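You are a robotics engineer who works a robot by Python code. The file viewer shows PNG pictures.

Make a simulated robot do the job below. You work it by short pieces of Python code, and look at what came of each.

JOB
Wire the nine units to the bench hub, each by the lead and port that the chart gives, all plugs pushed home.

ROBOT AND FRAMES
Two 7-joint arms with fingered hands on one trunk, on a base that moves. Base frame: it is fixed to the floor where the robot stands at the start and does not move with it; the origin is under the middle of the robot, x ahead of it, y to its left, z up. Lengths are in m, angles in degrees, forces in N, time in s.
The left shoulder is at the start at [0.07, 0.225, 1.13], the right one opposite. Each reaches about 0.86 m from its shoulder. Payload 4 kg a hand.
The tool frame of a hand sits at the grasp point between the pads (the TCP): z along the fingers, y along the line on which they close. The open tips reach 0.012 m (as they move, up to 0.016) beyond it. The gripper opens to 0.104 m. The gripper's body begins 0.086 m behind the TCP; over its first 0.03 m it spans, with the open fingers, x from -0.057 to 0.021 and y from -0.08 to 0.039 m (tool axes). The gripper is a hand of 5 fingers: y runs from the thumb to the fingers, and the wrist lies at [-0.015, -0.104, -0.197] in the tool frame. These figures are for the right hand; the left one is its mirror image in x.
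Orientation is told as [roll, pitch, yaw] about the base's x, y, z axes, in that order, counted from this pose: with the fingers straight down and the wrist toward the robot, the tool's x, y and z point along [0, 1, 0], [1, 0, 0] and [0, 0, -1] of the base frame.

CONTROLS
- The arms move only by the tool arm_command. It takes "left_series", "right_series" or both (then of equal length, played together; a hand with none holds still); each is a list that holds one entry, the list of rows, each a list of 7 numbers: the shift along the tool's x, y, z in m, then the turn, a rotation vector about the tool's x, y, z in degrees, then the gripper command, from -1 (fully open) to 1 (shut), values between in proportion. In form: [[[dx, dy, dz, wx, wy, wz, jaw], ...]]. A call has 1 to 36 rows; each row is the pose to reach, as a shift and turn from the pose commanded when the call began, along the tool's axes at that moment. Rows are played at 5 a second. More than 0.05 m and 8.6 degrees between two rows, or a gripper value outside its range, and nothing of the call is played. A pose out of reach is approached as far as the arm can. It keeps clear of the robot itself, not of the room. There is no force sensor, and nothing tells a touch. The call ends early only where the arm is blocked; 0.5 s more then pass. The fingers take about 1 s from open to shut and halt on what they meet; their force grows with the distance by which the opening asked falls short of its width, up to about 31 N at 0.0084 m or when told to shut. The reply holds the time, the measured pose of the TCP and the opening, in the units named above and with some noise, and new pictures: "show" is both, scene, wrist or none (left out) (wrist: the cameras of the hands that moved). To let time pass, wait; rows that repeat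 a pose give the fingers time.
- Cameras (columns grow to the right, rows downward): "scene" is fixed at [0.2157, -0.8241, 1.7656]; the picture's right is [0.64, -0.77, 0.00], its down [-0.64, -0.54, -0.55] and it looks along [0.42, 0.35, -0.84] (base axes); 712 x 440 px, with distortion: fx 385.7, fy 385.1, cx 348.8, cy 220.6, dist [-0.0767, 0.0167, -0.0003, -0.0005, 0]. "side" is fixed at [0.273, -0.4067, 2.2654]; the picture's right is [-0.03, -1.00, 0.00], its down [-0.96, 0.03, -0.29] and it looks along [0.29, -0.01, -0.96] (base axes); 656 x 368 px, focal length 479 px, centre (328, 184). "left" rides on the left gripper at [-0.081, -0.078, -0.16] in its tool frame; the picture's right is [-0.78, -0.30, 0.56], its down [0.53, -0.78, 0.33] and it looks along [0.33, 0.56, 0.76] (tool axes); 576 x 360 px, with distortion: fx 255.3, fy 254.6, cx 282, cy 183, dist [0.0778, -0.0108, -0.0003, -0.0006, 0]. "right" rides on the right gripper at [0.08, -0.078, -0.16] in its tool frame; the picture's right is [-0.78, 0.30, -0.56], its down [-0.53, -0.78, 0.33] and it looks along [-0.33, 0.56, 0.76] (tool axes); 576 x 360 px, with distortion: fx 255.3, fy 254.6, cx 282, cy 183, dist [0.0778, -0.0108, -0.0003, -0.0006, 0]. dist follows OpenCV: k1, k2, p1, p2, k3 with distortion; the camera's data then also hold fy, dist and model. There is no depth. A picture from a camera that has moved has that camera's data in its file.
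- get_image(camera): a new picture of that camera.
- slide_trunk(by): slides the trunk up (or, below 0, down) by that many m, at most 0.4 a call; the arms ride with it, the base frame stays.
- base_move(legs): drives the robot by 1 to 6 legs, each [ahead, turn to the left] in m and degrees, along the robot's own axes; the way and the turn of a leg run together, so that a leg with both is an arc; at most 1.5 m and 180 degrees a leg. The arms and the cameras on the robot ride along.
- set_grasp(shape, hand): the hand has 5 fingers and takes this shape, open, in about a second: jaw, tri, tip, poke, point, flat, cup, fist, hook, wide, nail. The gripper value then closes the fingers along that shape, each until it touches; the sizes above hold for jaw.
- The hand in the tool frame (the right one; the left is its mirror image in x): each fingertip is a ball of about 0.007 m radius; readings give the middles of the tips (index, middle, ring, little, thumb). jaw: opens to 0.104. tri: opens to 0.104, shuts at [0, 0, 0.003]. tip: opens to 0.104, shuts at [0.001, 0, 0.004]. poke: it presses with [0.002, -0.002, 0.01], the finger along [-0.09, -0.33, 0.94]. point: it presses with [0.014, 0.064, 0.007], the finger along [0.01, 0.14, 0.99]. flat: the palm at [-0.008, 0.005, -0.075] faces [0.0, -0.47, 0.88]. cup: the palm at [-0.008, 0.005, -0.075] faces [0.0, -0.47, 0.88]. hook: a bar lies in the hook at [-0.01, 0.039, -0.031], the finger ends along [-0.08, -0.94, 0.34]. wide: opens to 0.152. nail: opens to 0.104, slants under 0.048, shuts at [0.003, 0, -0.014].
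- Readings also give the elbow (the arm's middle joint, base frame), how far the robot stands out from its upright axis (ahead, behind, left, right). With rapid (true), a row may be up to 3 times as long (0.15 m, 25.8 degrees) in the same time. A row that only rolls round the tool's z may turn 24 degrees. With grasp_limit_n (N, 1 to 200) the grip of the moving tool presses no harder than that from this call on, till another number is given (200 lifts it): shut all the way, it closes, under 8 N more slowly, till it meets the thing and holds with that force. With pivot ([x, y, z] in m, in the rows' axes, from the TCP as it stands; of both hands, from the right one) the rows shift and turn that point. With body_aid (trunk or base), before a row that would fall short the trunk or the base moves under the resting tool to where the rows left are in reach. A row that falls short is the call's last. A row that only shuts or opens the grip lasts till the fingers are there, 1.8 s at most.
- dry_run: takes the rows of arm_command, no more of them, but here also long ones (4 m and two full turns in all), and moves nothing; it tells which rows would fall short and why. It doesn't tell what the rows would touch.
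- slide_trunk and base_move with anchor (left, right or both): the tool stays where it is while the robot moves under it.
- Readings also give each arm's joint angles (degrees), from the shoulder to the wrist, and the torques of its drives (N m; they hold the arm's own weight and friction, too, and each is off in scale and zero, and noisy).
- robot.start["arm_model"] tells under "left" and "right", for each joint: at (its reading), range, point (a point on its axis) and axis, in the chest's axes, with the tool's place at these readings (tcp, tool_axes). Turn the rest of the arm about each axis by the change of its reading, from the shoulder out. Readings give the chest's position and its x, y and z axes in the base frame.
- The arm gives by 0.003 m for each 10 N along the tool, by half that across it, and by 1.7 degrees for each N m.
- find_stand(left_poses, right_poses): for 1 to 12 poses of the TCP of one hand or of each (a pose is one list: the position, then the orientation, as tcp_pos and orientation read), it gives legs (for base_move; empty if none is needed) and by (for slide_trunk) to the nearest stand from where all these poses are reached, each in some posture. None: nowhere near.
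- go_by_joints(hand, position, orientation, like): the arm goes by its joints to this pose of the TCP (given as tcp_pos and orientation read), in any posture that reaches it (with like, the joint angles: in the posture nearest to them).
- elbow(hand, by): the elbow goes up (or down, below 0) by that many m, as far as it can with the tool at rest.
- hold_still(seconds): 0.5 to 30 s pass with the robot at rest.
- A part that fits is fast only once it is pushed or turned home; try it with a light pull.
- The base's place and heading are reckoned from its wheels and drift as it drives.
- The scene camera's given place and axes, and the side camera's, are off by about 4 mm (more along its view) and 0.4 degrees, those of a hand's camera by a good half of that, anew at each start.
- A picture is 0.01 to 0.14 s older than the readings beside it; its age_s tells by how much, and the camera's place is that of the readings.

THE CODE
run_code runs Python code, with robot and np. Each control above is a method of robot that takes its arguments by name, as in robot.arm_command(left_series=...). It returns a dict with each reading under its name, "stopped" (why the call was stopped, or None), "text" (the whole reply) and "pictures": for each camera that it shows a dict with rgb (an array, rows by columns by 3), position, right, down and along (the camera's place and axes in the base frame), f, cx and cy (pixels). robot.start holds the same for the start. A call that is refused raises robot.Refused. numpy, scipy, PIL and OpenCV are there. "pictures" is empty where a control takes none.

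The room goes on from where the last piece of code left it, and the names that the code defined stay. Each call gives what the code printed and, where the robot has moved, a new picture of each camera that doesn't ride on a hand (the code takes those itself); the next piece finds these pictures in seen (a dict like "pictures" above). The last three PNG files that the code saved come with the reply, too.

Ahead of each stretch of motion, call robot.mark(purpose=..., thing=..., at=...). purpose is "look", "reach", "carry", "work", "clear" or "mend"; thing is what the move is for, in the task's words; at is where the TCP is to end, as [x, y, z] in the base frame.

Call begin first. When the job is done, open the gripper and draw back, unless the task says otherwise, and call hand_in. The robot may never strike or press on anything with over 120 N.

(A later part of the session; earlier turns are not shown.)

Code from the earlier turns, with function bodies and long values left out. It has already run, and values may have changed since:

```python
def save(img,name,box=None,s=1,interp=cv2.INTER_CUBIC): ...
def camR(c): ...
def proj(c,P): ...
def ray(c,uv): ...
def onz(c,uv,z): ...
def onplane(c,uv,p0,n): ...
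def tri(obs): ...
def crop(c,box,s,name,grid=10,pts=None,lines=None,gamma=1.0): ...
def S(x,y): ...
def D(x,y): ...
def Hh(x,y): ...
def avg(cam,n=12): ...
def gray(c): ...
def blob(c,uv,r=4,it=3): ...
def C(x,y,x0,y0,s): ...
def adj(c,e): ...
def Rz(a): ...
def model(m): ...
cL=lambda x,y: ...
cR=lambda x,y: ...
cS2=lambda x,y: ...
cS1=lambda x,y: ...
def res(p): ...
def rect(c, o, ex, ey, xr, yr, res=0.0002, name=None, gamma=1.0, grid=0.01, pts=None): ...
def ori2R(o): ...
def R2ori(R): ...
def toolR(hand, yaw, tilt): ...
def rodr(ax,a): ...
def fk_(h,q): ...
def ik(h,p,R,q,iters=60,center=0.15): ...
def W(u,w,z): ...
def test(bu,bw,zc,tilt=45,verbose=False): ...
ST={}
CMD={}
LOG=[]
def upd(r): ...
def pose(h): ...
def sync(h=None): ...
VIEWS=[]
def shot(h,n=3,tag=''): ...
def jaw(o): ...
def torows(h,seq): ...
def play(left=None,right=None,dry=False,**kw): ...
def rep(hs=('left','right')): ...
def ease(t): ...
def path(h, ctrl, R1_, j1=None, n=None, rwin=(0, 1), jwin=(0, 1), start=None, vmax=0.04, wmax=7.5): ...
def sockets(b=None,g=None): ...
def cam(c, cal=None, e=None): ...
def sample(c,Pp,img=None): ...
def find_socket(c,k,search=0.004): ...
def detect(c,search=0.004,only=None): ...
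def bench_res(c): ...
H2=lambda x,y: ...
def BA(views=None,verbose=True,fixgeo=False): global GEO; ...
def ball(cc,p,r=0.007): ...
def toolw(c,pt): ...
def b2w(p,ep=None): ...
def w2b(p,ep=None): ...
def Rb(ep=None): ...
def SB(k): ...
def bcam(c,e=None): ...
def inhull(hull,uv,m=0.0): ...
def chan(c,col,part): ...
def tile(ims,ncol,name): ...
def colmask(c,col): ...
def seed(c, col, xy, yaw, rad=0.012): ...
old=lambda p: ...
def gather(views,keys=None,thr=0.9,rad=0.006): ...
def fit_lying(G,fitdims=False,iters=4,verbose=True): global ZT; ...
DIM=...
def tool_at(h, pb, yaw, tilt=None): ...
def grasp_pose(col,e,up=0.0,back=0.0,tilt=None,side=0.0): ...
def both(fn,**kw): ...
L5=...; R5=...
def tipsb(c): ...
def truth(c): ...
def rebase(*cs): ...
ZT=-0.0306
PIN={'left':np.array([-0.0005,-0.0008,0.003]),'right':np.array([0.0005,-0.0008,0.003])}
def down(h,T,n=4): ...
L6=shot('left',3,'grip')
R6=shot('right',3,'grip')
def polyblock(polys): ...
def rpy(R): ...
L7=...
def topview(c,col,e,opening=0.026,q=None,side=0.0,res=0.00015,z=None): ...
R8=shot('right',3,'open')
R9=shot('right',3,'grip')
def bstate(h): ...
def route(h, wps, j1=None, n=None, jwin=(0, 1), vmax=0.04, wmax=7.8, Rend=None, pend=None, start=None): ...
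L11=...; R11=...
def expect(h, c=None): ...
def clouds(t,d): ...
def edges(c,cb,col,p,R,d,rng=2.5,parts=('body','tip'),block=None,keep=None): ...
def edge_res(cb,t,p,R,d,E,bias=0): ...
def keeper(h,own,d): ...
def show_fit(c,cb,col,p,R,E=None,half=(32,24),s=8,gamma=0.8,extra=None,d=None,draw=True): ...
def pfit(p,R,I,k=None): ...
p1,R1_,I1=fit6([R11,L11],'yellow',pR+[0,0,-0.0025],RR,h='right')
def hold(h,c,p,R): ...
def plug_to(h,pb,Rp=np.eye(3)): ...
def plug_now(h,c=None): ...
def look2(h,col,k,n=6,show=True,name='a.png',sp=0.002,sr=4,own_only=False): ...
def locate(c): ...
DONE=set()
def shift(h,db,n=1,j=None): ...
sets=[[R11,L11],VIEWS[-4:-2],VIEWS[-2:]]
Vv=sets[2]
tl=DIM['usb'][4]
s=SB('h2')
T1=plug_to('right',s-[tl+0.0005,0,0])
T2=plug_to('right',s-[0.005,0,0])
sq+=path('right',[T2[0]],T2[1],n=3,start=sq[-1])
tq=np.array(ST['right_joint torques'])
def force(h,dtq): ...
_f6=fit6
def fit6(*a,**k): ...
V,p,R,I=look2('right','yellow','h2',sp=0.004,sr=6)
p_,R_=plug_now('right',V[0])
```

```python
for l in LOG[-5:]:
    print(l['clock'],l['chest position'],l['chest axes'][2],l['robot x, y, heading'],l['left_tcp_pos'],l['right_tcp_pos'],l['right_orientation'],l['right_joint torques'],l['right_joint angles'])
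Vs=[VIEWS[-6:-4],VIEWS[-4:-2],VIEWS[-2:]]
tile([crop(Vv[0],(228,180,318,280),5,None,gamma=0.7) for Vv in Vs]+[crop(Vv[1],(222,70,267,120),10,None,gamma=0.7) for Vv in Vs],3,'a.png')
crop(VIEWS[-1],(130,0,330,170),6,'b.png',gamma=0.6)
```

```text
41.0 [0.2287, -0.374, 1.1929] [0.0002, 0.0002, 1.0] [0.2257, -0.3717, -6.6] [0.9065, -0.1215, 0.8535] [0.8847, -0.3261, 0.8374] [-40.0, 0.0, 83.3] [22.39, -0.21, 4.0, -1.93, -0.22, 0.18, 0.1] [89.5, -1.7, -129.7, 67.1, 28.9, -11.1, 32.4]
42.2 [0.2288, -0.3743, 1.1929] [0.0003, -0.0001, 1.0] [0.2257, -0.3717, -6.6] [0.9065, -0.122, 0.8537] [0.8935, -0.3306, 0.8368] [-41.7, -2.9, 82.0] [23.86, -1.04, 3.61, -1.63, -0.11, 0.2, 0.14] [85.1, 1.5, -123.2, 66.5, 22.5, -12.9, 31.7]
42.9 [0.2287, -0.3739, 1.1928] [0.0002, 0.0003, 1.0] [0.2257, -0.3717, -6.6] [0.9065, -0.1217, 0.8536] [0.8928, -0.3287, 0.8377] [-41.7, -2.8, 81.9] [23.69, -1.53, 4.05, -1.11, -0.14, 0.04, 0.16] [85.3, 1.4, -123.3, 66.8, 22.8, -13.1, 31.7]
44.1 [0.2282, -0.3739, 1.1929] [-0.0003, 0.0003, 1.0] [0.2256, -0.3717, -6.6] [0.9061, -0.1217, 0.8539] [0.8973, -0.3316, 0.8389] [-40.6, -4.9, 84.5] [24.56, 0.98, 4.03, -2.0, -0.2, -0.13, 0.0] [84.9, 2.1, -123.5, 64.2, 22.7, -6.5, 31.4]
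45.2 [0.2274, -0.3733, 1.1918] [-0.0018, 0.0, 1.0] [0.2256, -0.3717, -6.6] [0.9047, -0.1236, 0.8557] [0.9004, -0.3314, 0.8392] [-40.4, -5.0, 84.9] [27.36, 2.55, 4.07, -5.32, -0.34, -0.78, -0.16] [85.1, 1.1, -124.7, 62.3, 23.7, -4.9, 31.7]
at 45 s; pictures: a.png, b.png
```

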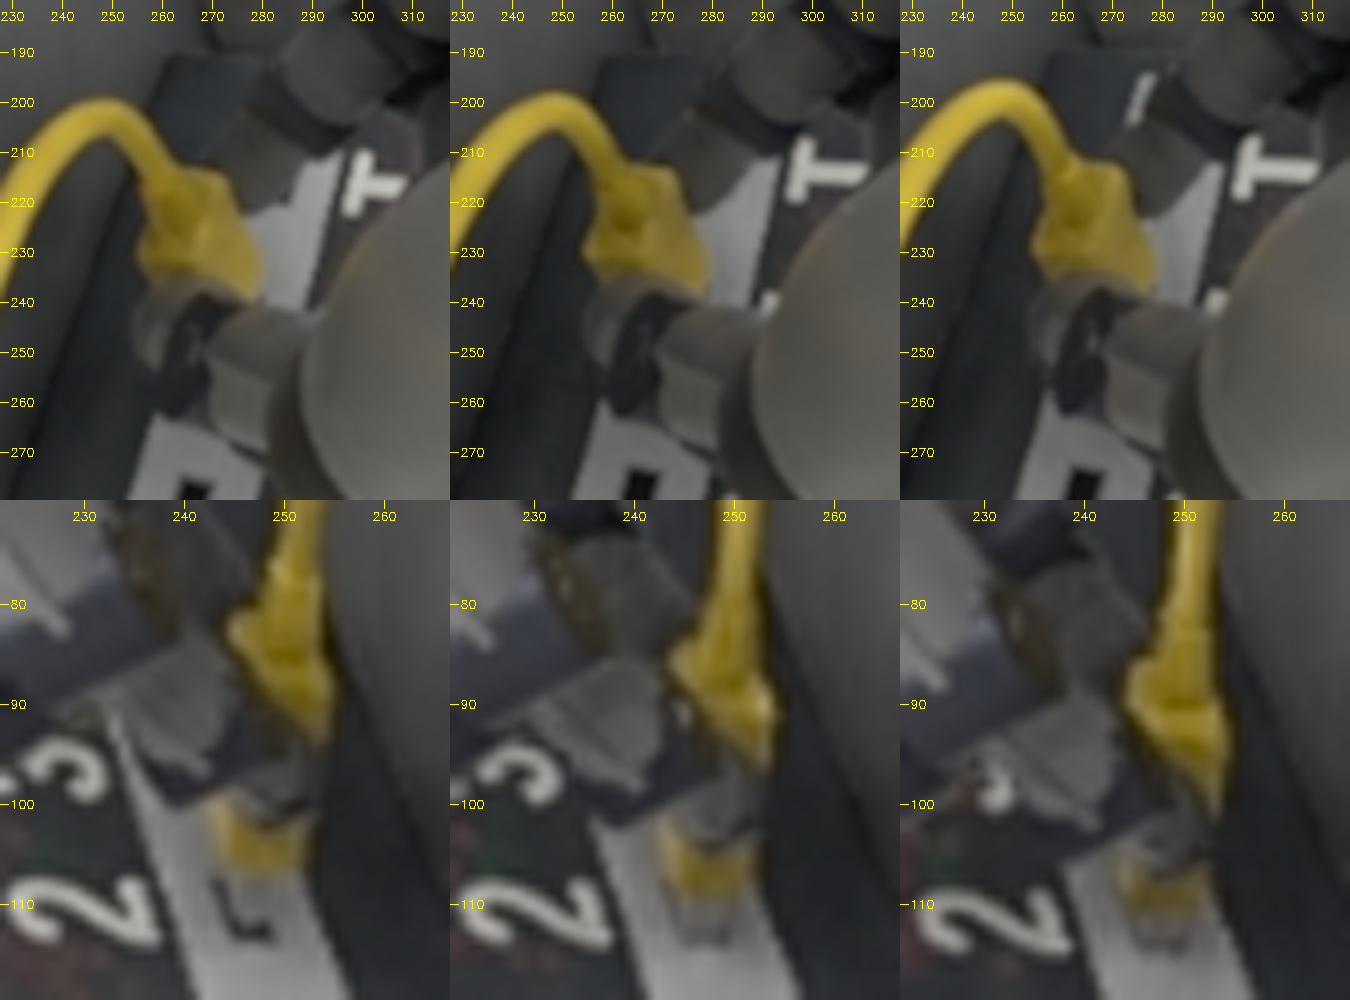

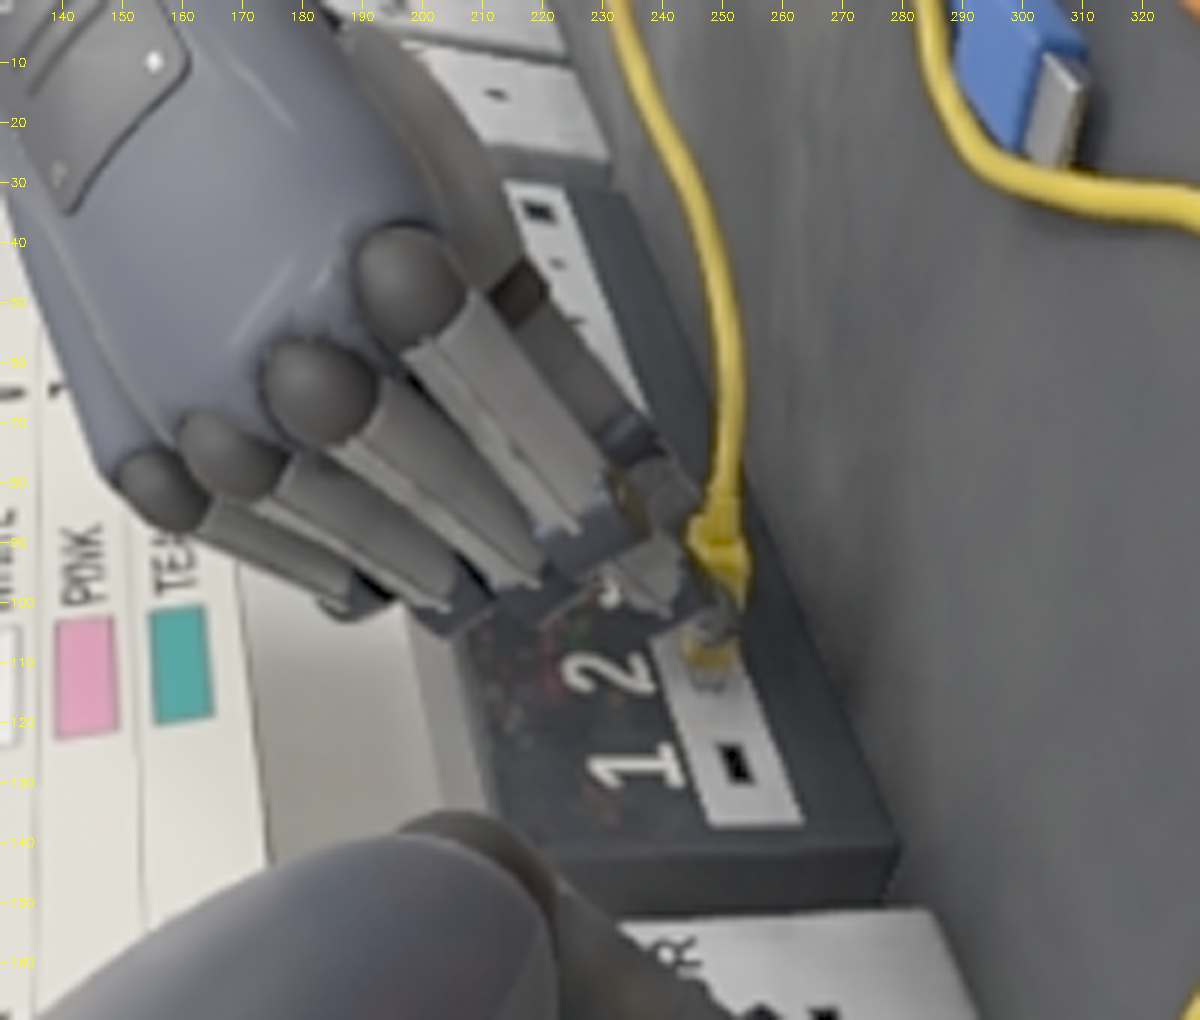

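```python
sq=shift('right',[0.0,-0.001,-0.0016],n=2); sq+=[(sq[-1][0]+Rb()@np.array([x,0,0]),sq[-1][1],1.0) for x in(0.0015,0.003)]
play(right=sq,grasp_limit_n=24)
print('force',force('right',np.array(ST['right_joint torques'])-tq),ST['chest axes'][2])
V,p,R,I=look2('right','yellow','h2',sp=0.005,sr=6)
p_,R_=plug_now('right',V[0]); print('   by hand pose',np.round((p_-s)*1000,2),rpy(R_))
tile([crop(V[0],(228,180,318,280),5,None,gamma=0.7),crop(V[1],(222,75,267,125),10,None,gamma=0.7)],2,'b.png')
```

```text
right t 46.2 p [ 0.9022 -0.3319  0.8369] err mm [-8.38  3.07  1.65] deg [0.11 0.27 0.51] open 0.0127 idx [ 1.  13.8  3.8] thb [  2.5 -10.    2.2] q [85, 1, -125, 61, 24, -4, 32]
force [ 4.4 -6.6  4.4] [-0.002, 0.0001, 1.0]
right e [ 0.4 -1.9 -0.6  0.4  0.2  0.6] {'bowl': [-0.07, 0.03], 'temp': [0.03, -0.03], 'h3': [0.16, 0.01], 'h4': [-0.03, -0.01]}
left e [ 0.4  0.2  0.2 -1.3 -0.3 -1.9] {'side': [0.0, -0.02], 'temp': [0.09, -0.01], 'h1': [-0.33, 0.06], 'h8': [-0.0, -0.0], 'h9': [0.15, -0.06]}
front [-4.82  0.17 -0.01] rpy [ 0.5 -0.6 -5.3] tip [ 4.94 -0.73  0.1 ] +- [0.27 0.45 0.32] [1.2 0.4 0.7] [49, 32] 0.45
   by hand pose [-2.14 -0.61 -1.47] [0.1 0.3 0.5]
at 46 s; pictures: scene, side, a.png, b.png
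```

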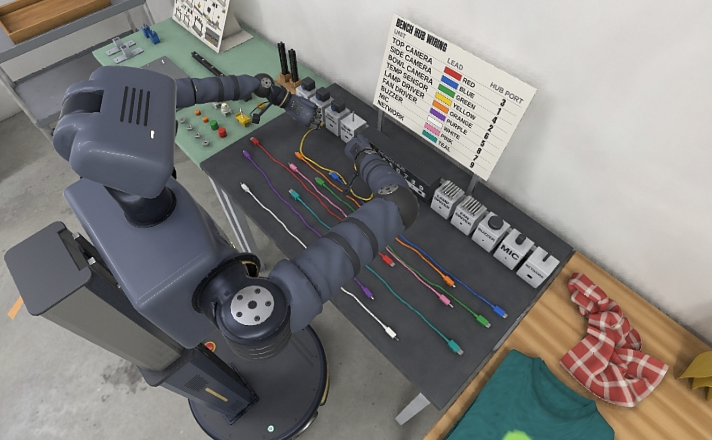

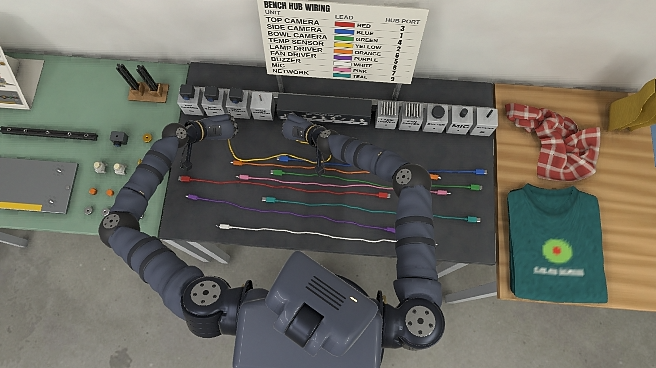

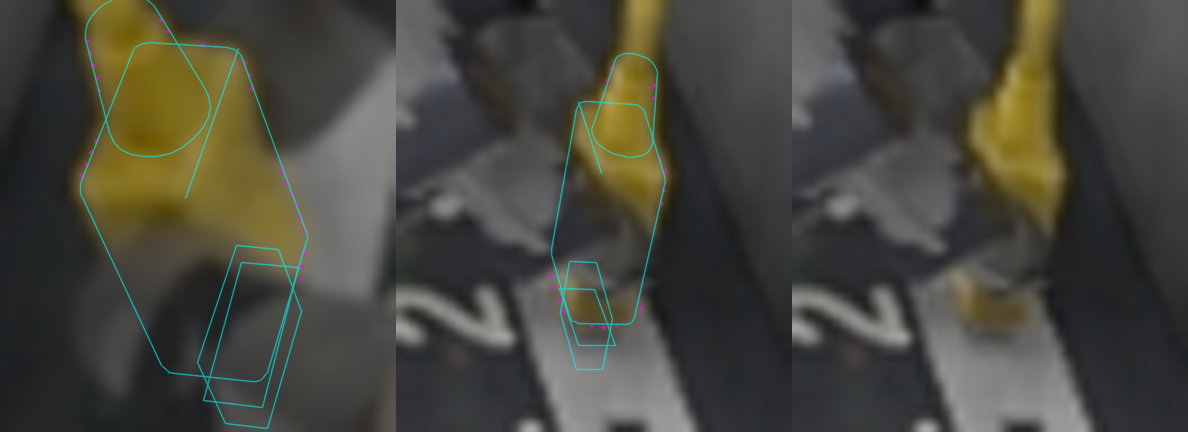

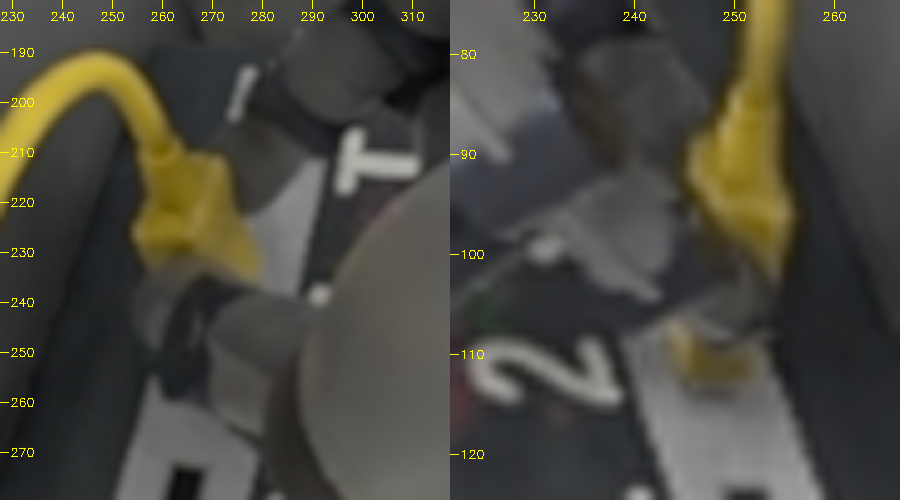

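```python
sq=shift('right',[0.0005,-0.002,0.0004],n=2); sq+=[(sq[-1][0]+Rb()@np.array([x,0,0]),sq[-1][1],1.0) for x in(0.0015,0.003,0.0045)]
play(right=sq)
print('force',force('right',np.array(ST['right_joint torques'])-tq),ST['chest axes'][2])
V,p,R,I=look2('right','yellow','h2',sp=0.005,sr=6)
p_,R_=plug_now('right',V[0]); print('   by hand pose',np.round((p_-s)*1000,2),rpy(R_))
tile([crop(V[0],(228,180,318,280),5,None,gamma=0.7),crop(V[1],(222,75,267,125),10,None,gamma=0.7)],2,'b.png')
```

```text
right t 47.8 p [ 0.9077 -0.3328  0.8373] err mm [-7.61  4.75  1.65] deg [0.11 0.27 0.51] open 0.0123 idx [ 1.  13.8  3.8] thb [  1.2 -10.7   1.6] q [85, 0, -126, 60, 24, -3, 32]
force [  1.6 -10.5   7.6] [-0.0021, 0.0003, 1.0]
right e [ 0.8 -0.4  0.6  1.3 -0.5  0.5] {'bowl': [-0.03, 0.01], 'temp': [0.01, -0.05], 'h3': [0.14, 0.02], 'h4': [-0.05, -0.02]}
left e [ 0.6  0.1  0.1 -1.6 -0.2 -2.6] {'side': [0.01, -0.02], 'h1': [-0.24, 0.09], 'h7': [0.38, -0.03], 'h8': [-0.14, -0.02], 'h9': [0.02, -0.02]}
front [-0.21 -0.68  0.05] rpy [-0.6  0.3 -2.5] tip [ 9.58 -1.11  0.  ] +- [0.27 0.5  0.34] [1.2 0.5 0.8] [49, 30] 0.48
   by hand pose [3.7  0.7  0.13] [0.2 0.3 0.5]
at 48 s; pictures: scene, side, a.png, b.png
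```

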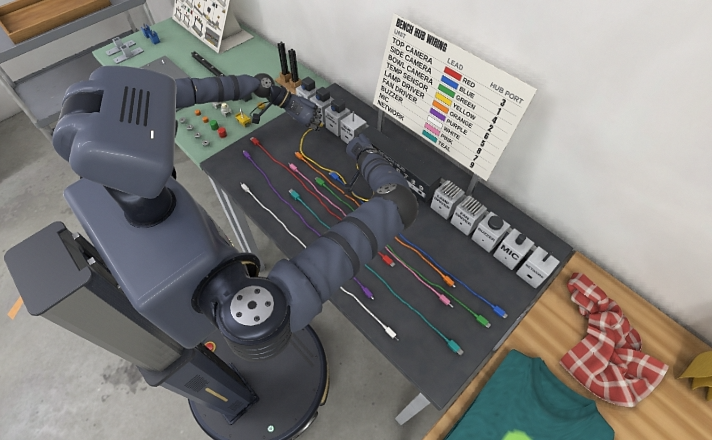

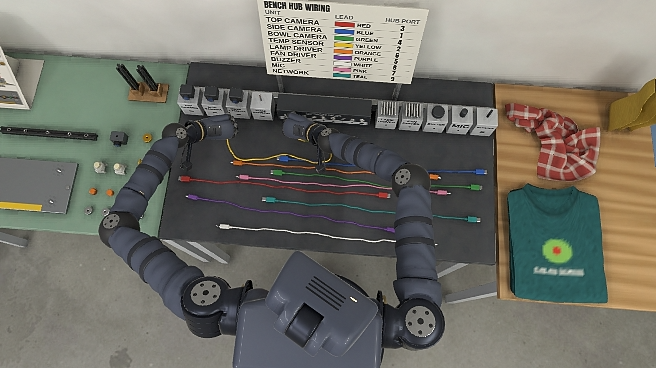

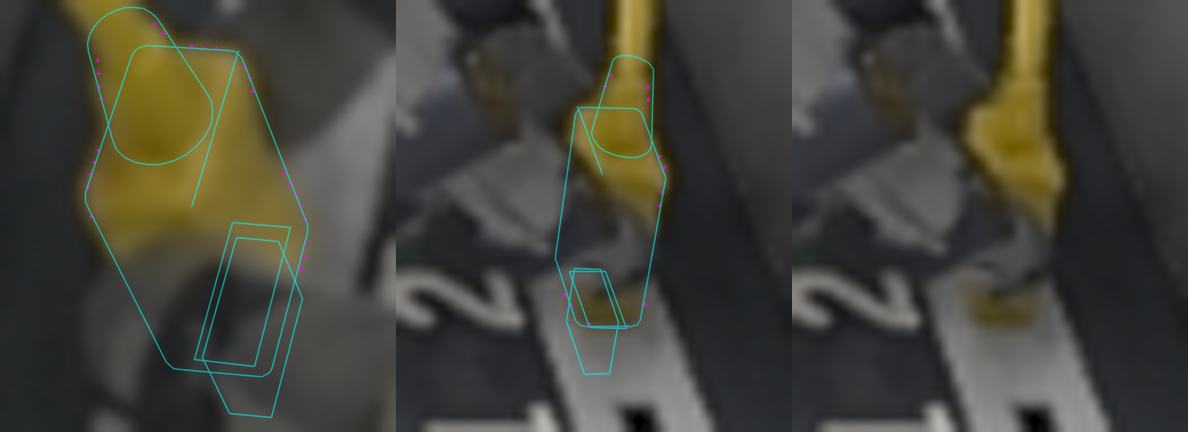

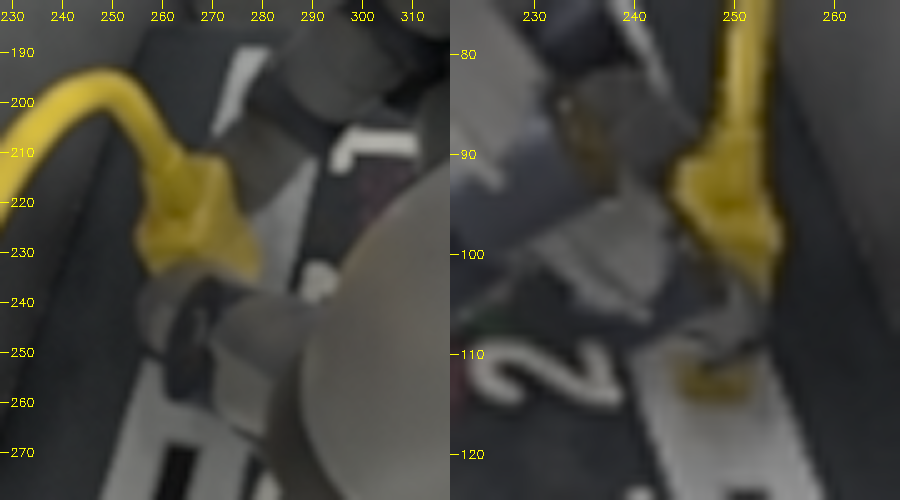

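```python
play(right=shift('right',[0.0035,-0.0005,0],n=2))
print(ST['chest axes'][2],ST['right_joint torques'])
V,p,R,I=look2('right','yellow','h2',sp=0.005,sr=6)
p_,R_=plug_now('right',V[0]); print('   by hand pose',np.round((p_-s)*1000,2),rpy(R_))
```

```text
right t 48.7 p [ 0.9085 -0.3335  0.8392] err mm [-10.22   4.96   3.55] deg [0.11 0.27 0.61] open 0.0126 idx [ 1.  13.8  3.8] thb [  2.4 -10.    1.6] q [85, 0, -126, 59, 25, -2, 32]
[-0.0025, 0.0003, 1.0] [29.81, 6.28, 3.52, -7.02, -0.33, -1.54, -0.24]
right e [ 0.7 -0.5  0.2  0.7 -0.3 -0. ] {'bowl': [0.02, -0.01], 'temp': [-0.02, -0.02], 'h3': [0.09, 0.03], 'h4': [-0.04, -0.02]}
left e [-0.2 -1.1 -0.2 -2.   0.4 -3.5] {'side': [0.03, -0.01], 'h1': [-0.11, 0.05], 'h7': [0.36, 0.09], 'h8': [-0.16, -0.03], 'h9': [-0.03, -0.1]}
front [-0.26 -0.46 -0.05] rpy [ 1.2  0.  -1.6] tip [ 9.54 -0.74 -0.06] +- [0.3  0.55 0.36] [1.4 0.5 0.8] [48, 29] 0.42
   by hand pose [4.42 0.03 1.69] [0.1 0.3 0.6]
at 49 s; pictures: scene, side, a.png
```

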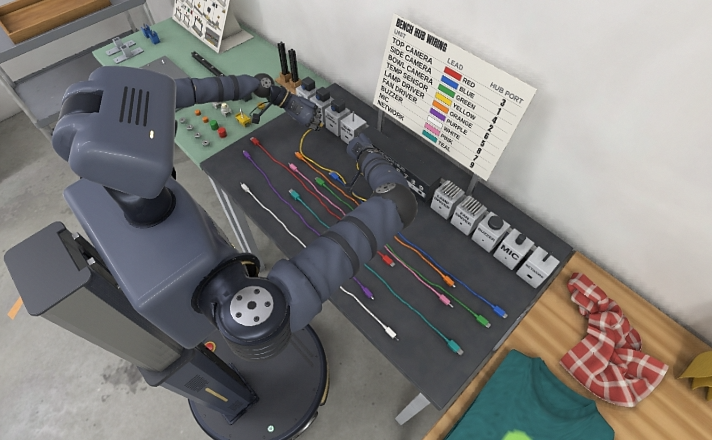

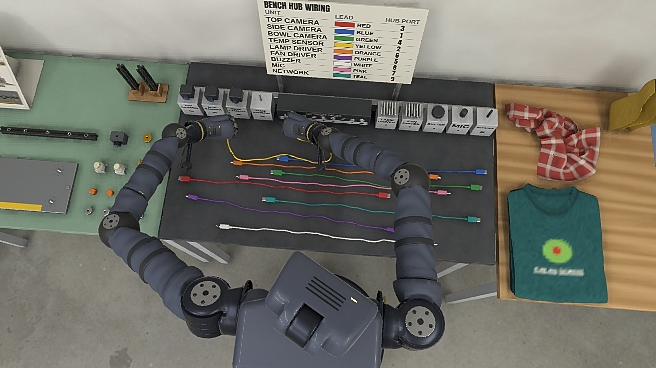

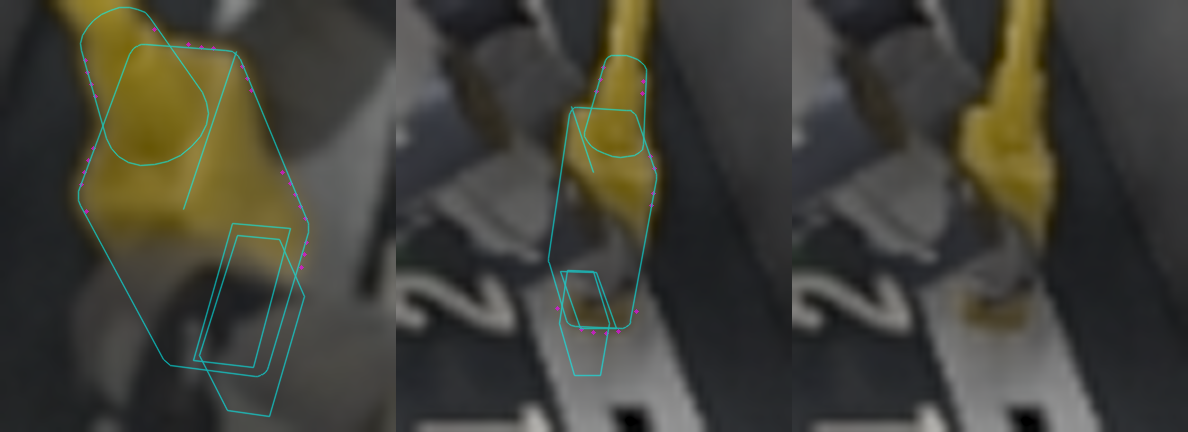

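```python
tp,tR=truth(V[0]); PUSHED=(tp,tR)
sq=path('right',[tp+Rb()@np.array([-0.006,0,-0.001])],CMD['right'][1],n=4)
play(right=sq)
print(ST['chest axes'][2],ST['right_joint torques'])
V,p,R,I=look2('right','yellow','h2',sp=0.005,sr=6)
p_,R_=plug_now('right',V[0]); print('   by hand pose',np.round((p_-s)*1000,2),rpy(R_))
```

```text
right t 50.0 p [ 0.9052 -0.3333  0.8389] err mm [1.99 0.01 0.45] deg [-0.12 -0.1  -0.12] open 0.0117 idx [ 0.  13.9  3.7] thb [  0.3 -10.9   1.2] q [85, 2, -124, 63, 23, -6, 31]
[0.0011, 0.0004, 1.0] [22.55, -1.01, 3.85, -0.8, 0.07, 0.43, 0.2]
right e [ 0.7 -2.1 -0.5 -0.   0.1 -1.2] {'bowl': [0.02, 0.03], 'temp': [-0.0, -0.05], 'h3': [0.22, 0.02], 'h4': [-0.04, -0.02]}
left e [-0.1 -0.8 -0.  -1.   0.2 -4.3] {'side': [0.02, -0.01], 'h1': [-0.07, 0.08], 'h7': [-0.1, -0.03], 'h8': [0.23, 0.04], 'h9': [-0.0, -0.06]}
front [-0.64 -0.56  0.35] rpy [-1.7  0.6 -0.1] tip [ 9.16 -0.57  0.25] +- [0.25 0.46 0.29] [1.3 0.4 0.7] [44, 36] 0.44
   by hand pose [ 1.45 -2.04  0.79] [-0.1 -0.1 -0.2]
at 50 s; pictures: scene, side, a.png
```

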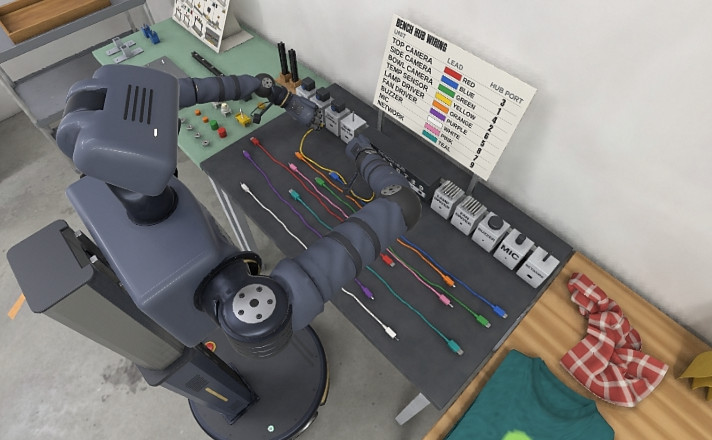

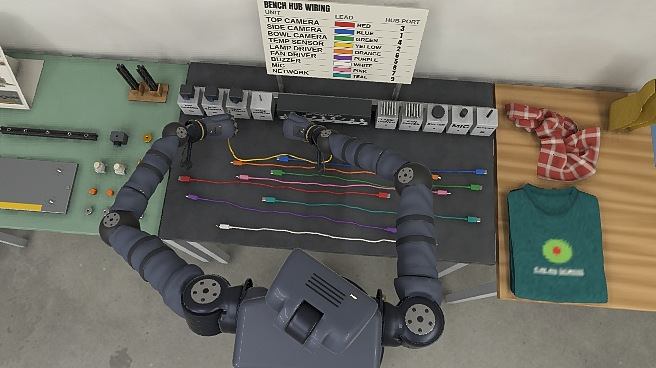

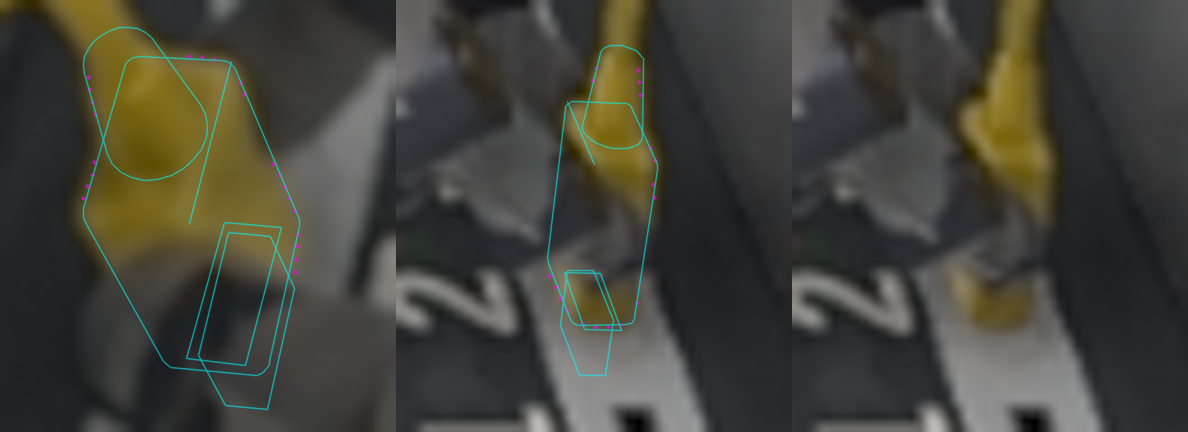

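```python
DONE.add('h2')
def plug_route(h,wps,pb,n=None):
    T=plug_to(h,pb); keep=CMD[h]; CMD[h]=[T[0],T[1],keep[2]]; e=bstate(h); CMD[h]=keep
    return route(h,list(wps)+[tuple(e)],Rend=T[1],n=n)
robot.mark(purpose='clear',thing='yellow plug in hub port 2',at=tool_at('right',[-0.045,-0.01,0.025],0)[0].tolist())
sq=shift('right',[0.002,0.001,0])+shift('right',[0.002,0.001,0],j=jaw(0.024))
play(right=sq,grasp_limit_n=22)
b=bstate('right'); print(b)
fl=lambda n:plug_route('left',[(-0.05,0.25,0.018,-8)],SB('temp')-[tl+0.005,0,0],n=n)
fr=lambda n:route('right',[(b[0]-0.012,b[1],0.022,0),(-0.05,0.05,0.033,0),(-0.045,-0.01,0.025,0)],n=n)
n=max(len(fl(8)),len(fr(8))); sq=dict(left=fl(n),right=fr(n))
d=play(**sq,dry=True)
robot.mark(purpose='carry',thing='yellow lead to the TEMP SENSOR',at=sq['left'][-1][0].tolist())
play(**sq,grasp_limit_n=22)
NEAR=True
V,p,R,I=look2('left','yellow','temp')
p_,R_=plug_now('left',V[0]); print('   by hand pose',np.round((p_-SB('temp'))*1000,2),rpy(R_))
tile([crop(c,(0,0,576,360),1.6,None,grid=0,gamma=0.7) for c in V],1,'b.png')
```

```text
right t 51.5 p [ 0.9047 -0.3311  0.84  ] err mm [-0.61  1.45  1.55] deg [-0.11 -0.01 -0.01] open 0.0254 idx [-0.3 20.   4.7] thb [  0.1 -19.6   3.2] q [85, 1, -124, 62, 24, -5, 32]
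[-0.02    0.09    0.0041  1.1972 40.9376]
DRY 8 every row is in reach
left fingertips at the last pose, as now bent (base frame): [[0.901, -0.233, 0.834], [0.871, -0.213, 0.89], [0.88, -0.212, 0.906], [0.885, -0.213, 0.918], [0.906, -0.208, 0.836]]
right fingertips at the last pose, as now bent (base frame): [[0.873, -0.409, 0.857], [0.843, -0.429, 0.903], [0.849, -0.432, 0.922], [0.854, -0.434, 0.933], [0.868, -0.448, 0.858]]
left t 53.6 p [ 0.9038 -0.2204  0.8413] err mm [-2.   -0.49  0.98] deg [-0.1  -0.15 -0.13] open 0.0001 idx [-4.7  4.1  3.7] thb [-1.5 -2.7  2.2] q [61, 50, -80, 78, 116, -30, -110]
right t 53.6 p [ 0.8703 -0.4287  0.8596] err mm [ 1.53 -0.03  0.3 ] deg [ 0.32  0.16 -0.02] open 0.0252 idx [ 0.2 18.7  4.2] thb [  0.1 -19.6   3.2] q [94, 16, -128, 82, 24, -10, 30]
left e [ 0.   0.2 -0.3  0.9  0.1 -2.9] {'h4': [-0.01, -0.02], 'h5': [-0.05, -0.05], 'h6': [0.07, 0.09], 'h7': [-0.0, 0.05], 'h8': [-0.08, -0.07], 'lamp': [-0.09, 0.12], 'fan': [0.28, -0.08]}
right e [-0.1 -2.2 -0.   0.3 -0.1 -0.8] {'h1': [-0.06, -0.03], 'h6': [0.09, 0.03], 'h7': [-0.0, -0.02]}
front [-16.71  -0.64   0.79] rpy [-0.  -0.2 -0.3] tip [-6.91 -0.69  0.81] +- [2.   2.81 2.81] [4. 4. 4.] [0, 0] 0.0
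   by hand pose [-16.71  -0.64   0.79] [-0.  -0.2 -0.3]
at 54 s; pictures: scene, side, a.png, b.png
```

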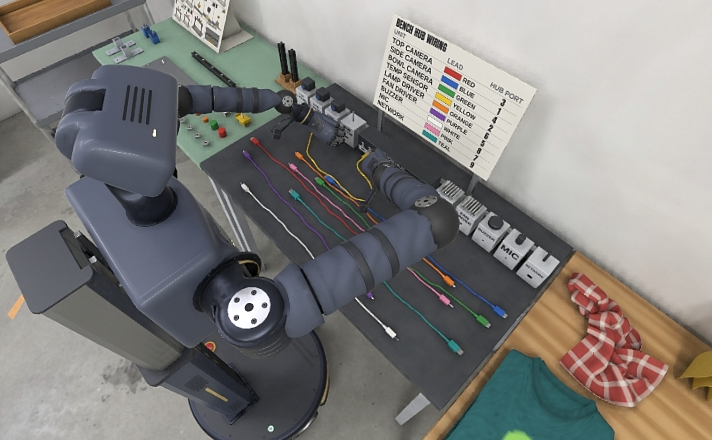

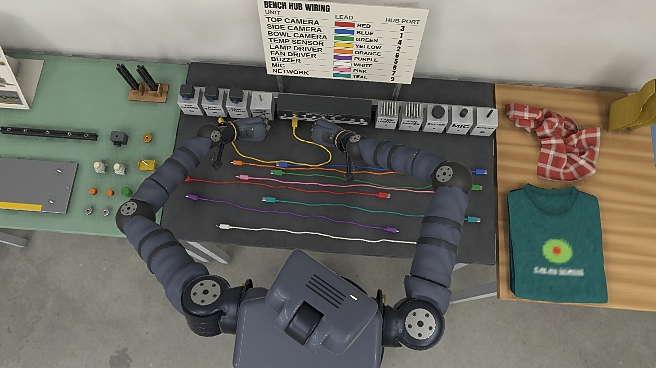

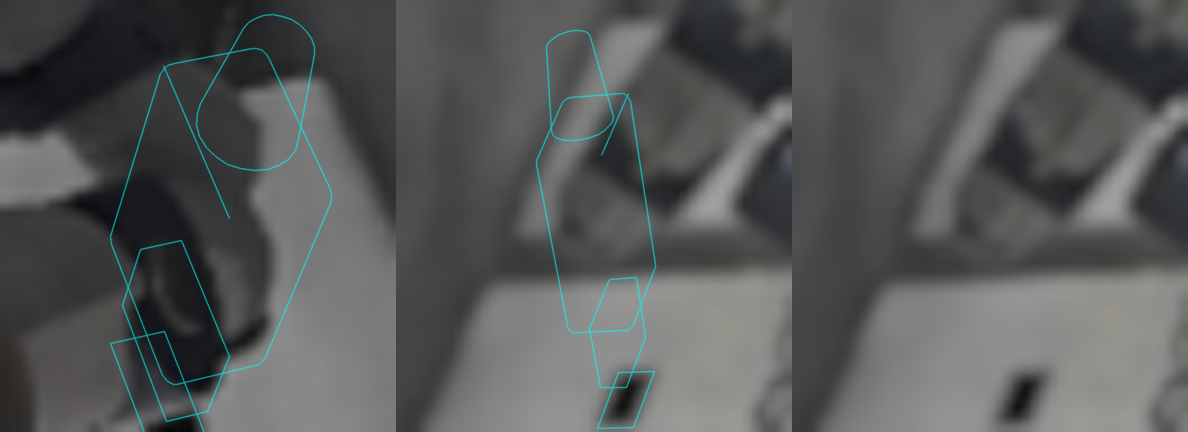

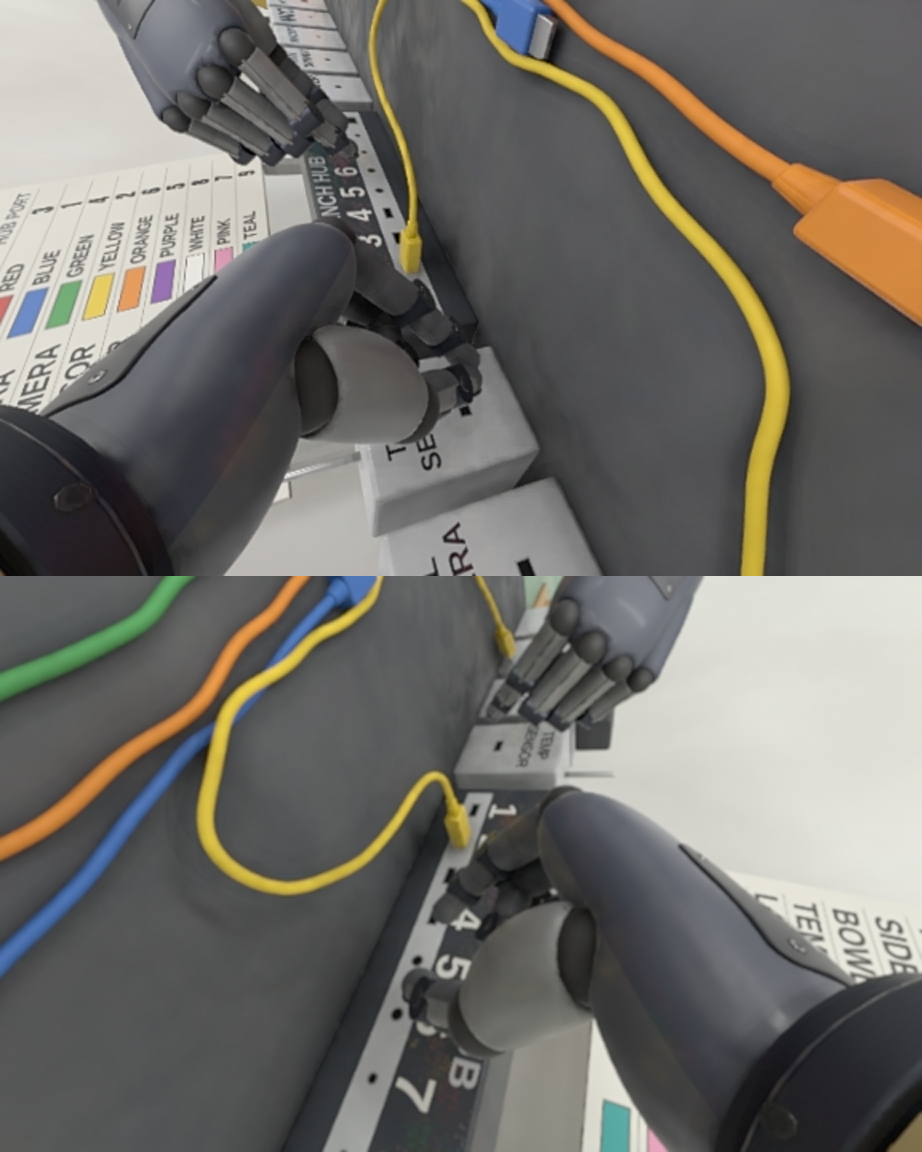

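```python
Ef=BA()
sd3=shot('side',3); sc3=shot('scene',3)
tile([crop(sd3,(195,100,345,190),6,None),crop(sc3,(285,105,385,195),6,None),crop(V[1],(280,0,360,70),8,None,gamma=0.6)],2,'a.png')
pp,RR,II=fit6([V[0],V[1]],'yellow',SB('h2'),np.eye(3),sp=0.002,sr=3); pfit(pp,RR,II,'h2')
tile([show_fit(c,II['cbs'][i],'yellow',pp,RR,II['E'][i],half=(22,24),s=9,gamma=0.7) for i,c in enumerate(V)],2,'b.png')
for c in (L5,L6,L7,R5,R6,R8,R9): print(c['hand'],c['tag'],np.round(np.array(tipsb(c))*1000,1).tolist(), np.round(w2b(toolw(c,PIN[c['hand']]))*1000,1))
```

```text
views 36 rms 0.61
left [ 0.15  1.49  2.54 -1.38  1.84  0.65] +- [0.76 0.36 0.83 1.04 1.23 1.06]
right [-5.6   2.41  3.45  0.87 -3.15  1.29] +- [0.76 0.38 0.82 1.1  1.18 1.05]
geo [ 31.02  78.18 201.1  203.28   0.17  -0.12]
bench 0 [ 0.9194 -0.4082  0.8318 -6.2561] +- [0.0008 0.0007 0.0011 0.108 ]
bench 1 [ 0.9156 -0.4254  0.832  -6.8555] +- [0.0003 0.0003 0.001  0.0557]
front [-0.73 -0.12  0.07] rpy [-0.6  1.9 -0.3] tip [ 9.06 -0.17 -0.25] +- [0.19 0.29 0.15] [0.5 0.2 0.5] [80, 78] 0.52
left hov [[-89.2, 359.3, 4.5], [-129.0, 360.2, 4.2]] [-108.7  359.8    4.3]
left grip [[-93.4, 362.5, -25.6], [-118.0, 362.3, -23.7]] [-107.8  362.6  -23.8]
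left grip14 [[-94.0, 363.2, -23.9], [-118.9, 362.3, -23.6]] [-107.5  362.6  -23.4]
right hov [[-87.3, -253.2, 3.9], [-125.3, -254.6, 4.9]] [-106.1 -254.1    3.7]
right grip [[-90.1, -253.5, -23.2], [-112.3, -258.1, -16.7]] [-101.7 -253.7  -21.3]
right open [[-162.3, -250.7, -23.3], [-189.1, -241.5, -22.1]] [-177.  -246.   -23.1]
right grip [[-163.1, -254.6, -23.2], [-188.1, -248.1, -22.5]] [-178.1 -251.1  -23.1]
at 54 s; pictures: a.png, b.png
```

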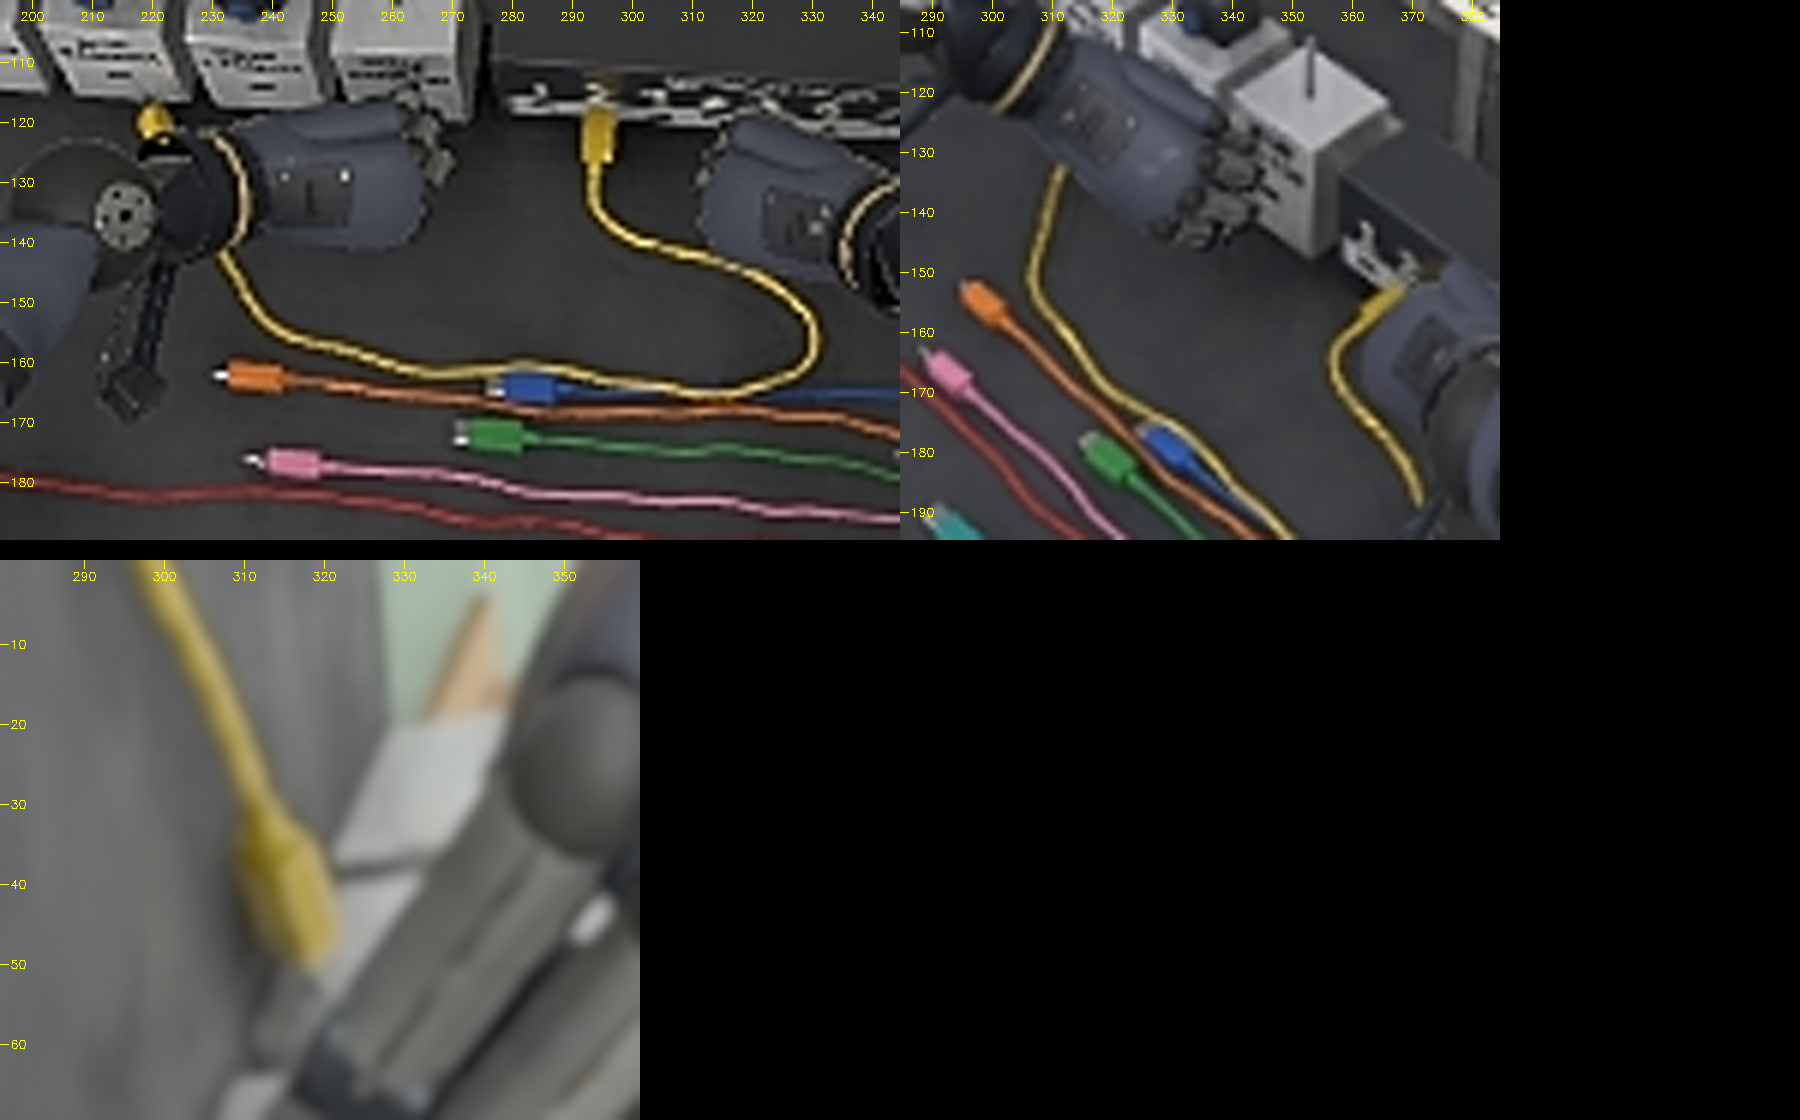

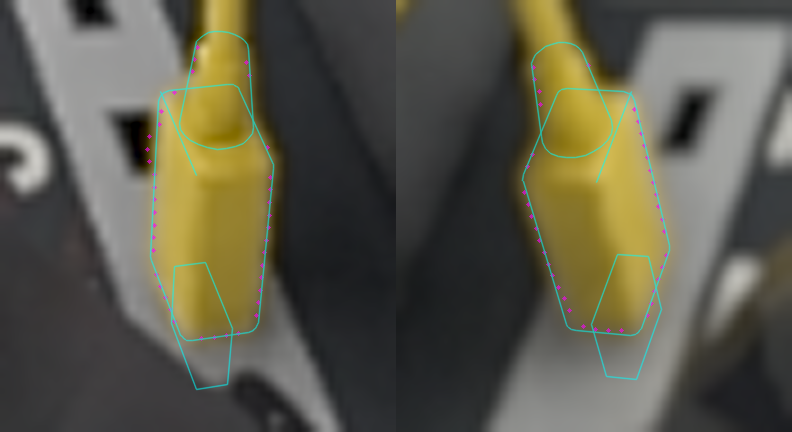

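```python
Rv=V[1]
a=onz(bcam(sd3),[[220.3,120],[232,142]],ZT+0.005); print(a)
best=None
for yw in(10,20,30):
    s_,pp,y2=seed(Rv,'yellow',[-0.014,0.34],yw,0.015); print(s_,pp,y2)
p,R,I=fit6([Rv,sd3],'yellow',pp,Rz(20),sp=[0.006,0.006,0.0004],sr=[1,1,12],parts=('body',),soff=0.3,blocks=[None,polyblock([[(212,121.5),(230,121.5),(230,135),(212,135)]])]); pfit(p,R,I)
tile([show_fit(c,I['cbs'][i],'yellow',p,R,I['E'][i],half=(22,24),s=9,gamma=0.7) for i,c in enumerate([Rv,sd3])],2,'b.png')
```

```text
[[-0.0146  0.3425 -0.0256]
 [-0.0894  0.2931 -0.0256]]
0.89422333 [-0.0063  0.3531 -0.0257] 18
0.8972987 [-0.0063  0.3533 -0.0257] 20
0.9063473 [-0.0079  0.3541 -0.0257] 30
front [ -9.58 350.08 -24.13] rpy [-0.2 -1.6 40.5] tip [ -2.13 356.44 -23.86] +- [0.79 1.16 0.5 ] [0.9 0.8 1.8] [38, 13] 1.01
at 54 s; pictures: b.png
```

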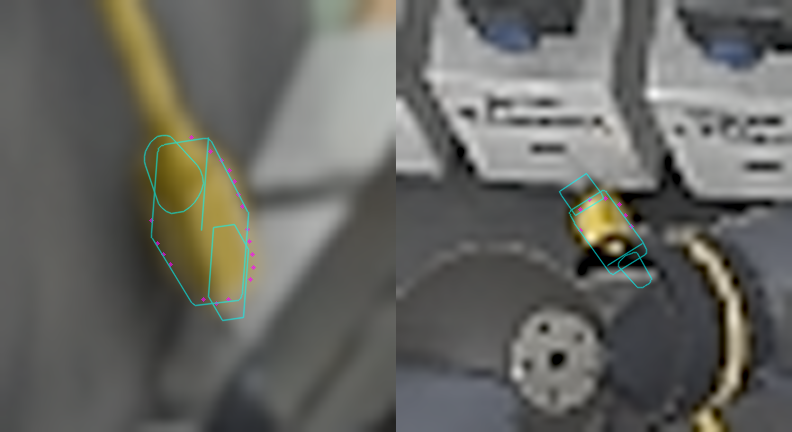

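```python
Lv=V[0]
def relcam(c):
    # the camera in the frame of the hand that it sees, mirrored to the right hand, as forward/left/up at lean 0
    cc=cam(c); p,R=c['other']; d=dict(cc); d['position']=R.T@(cc['position']-p); d['right'],d['down'],d['along']=camR(cc)@R; return d
for c in (L11,Lv,VIEWS[-7]): print(c['hand'],relcam(c)['position'])
for c in (R11,Rv): print(c['hand'],relcam(c)['position'])
tile([crop(L11,(135,10,275,110),6,None,gamma=0.55),crop(Lv,(90,10,230,110),6,None,gamma=0.55),crop(R11,(320,0,460,100),6,None,gamma=0.55),crop(Rv,(290,0,430,100),6,None,gamma=0.55)],2,'a.png')
```

```text
left [ 0.0708  0.2814 -0.1705]
left [ 0.0869  0.3    -0.1265]
left [ 0.1002  0.2979 -0.162 ]
right [-0.0837  0.282  -0.1413]
right [-0.0386  0.299  -0.1647]
at 54 s; pictures: a.png
```

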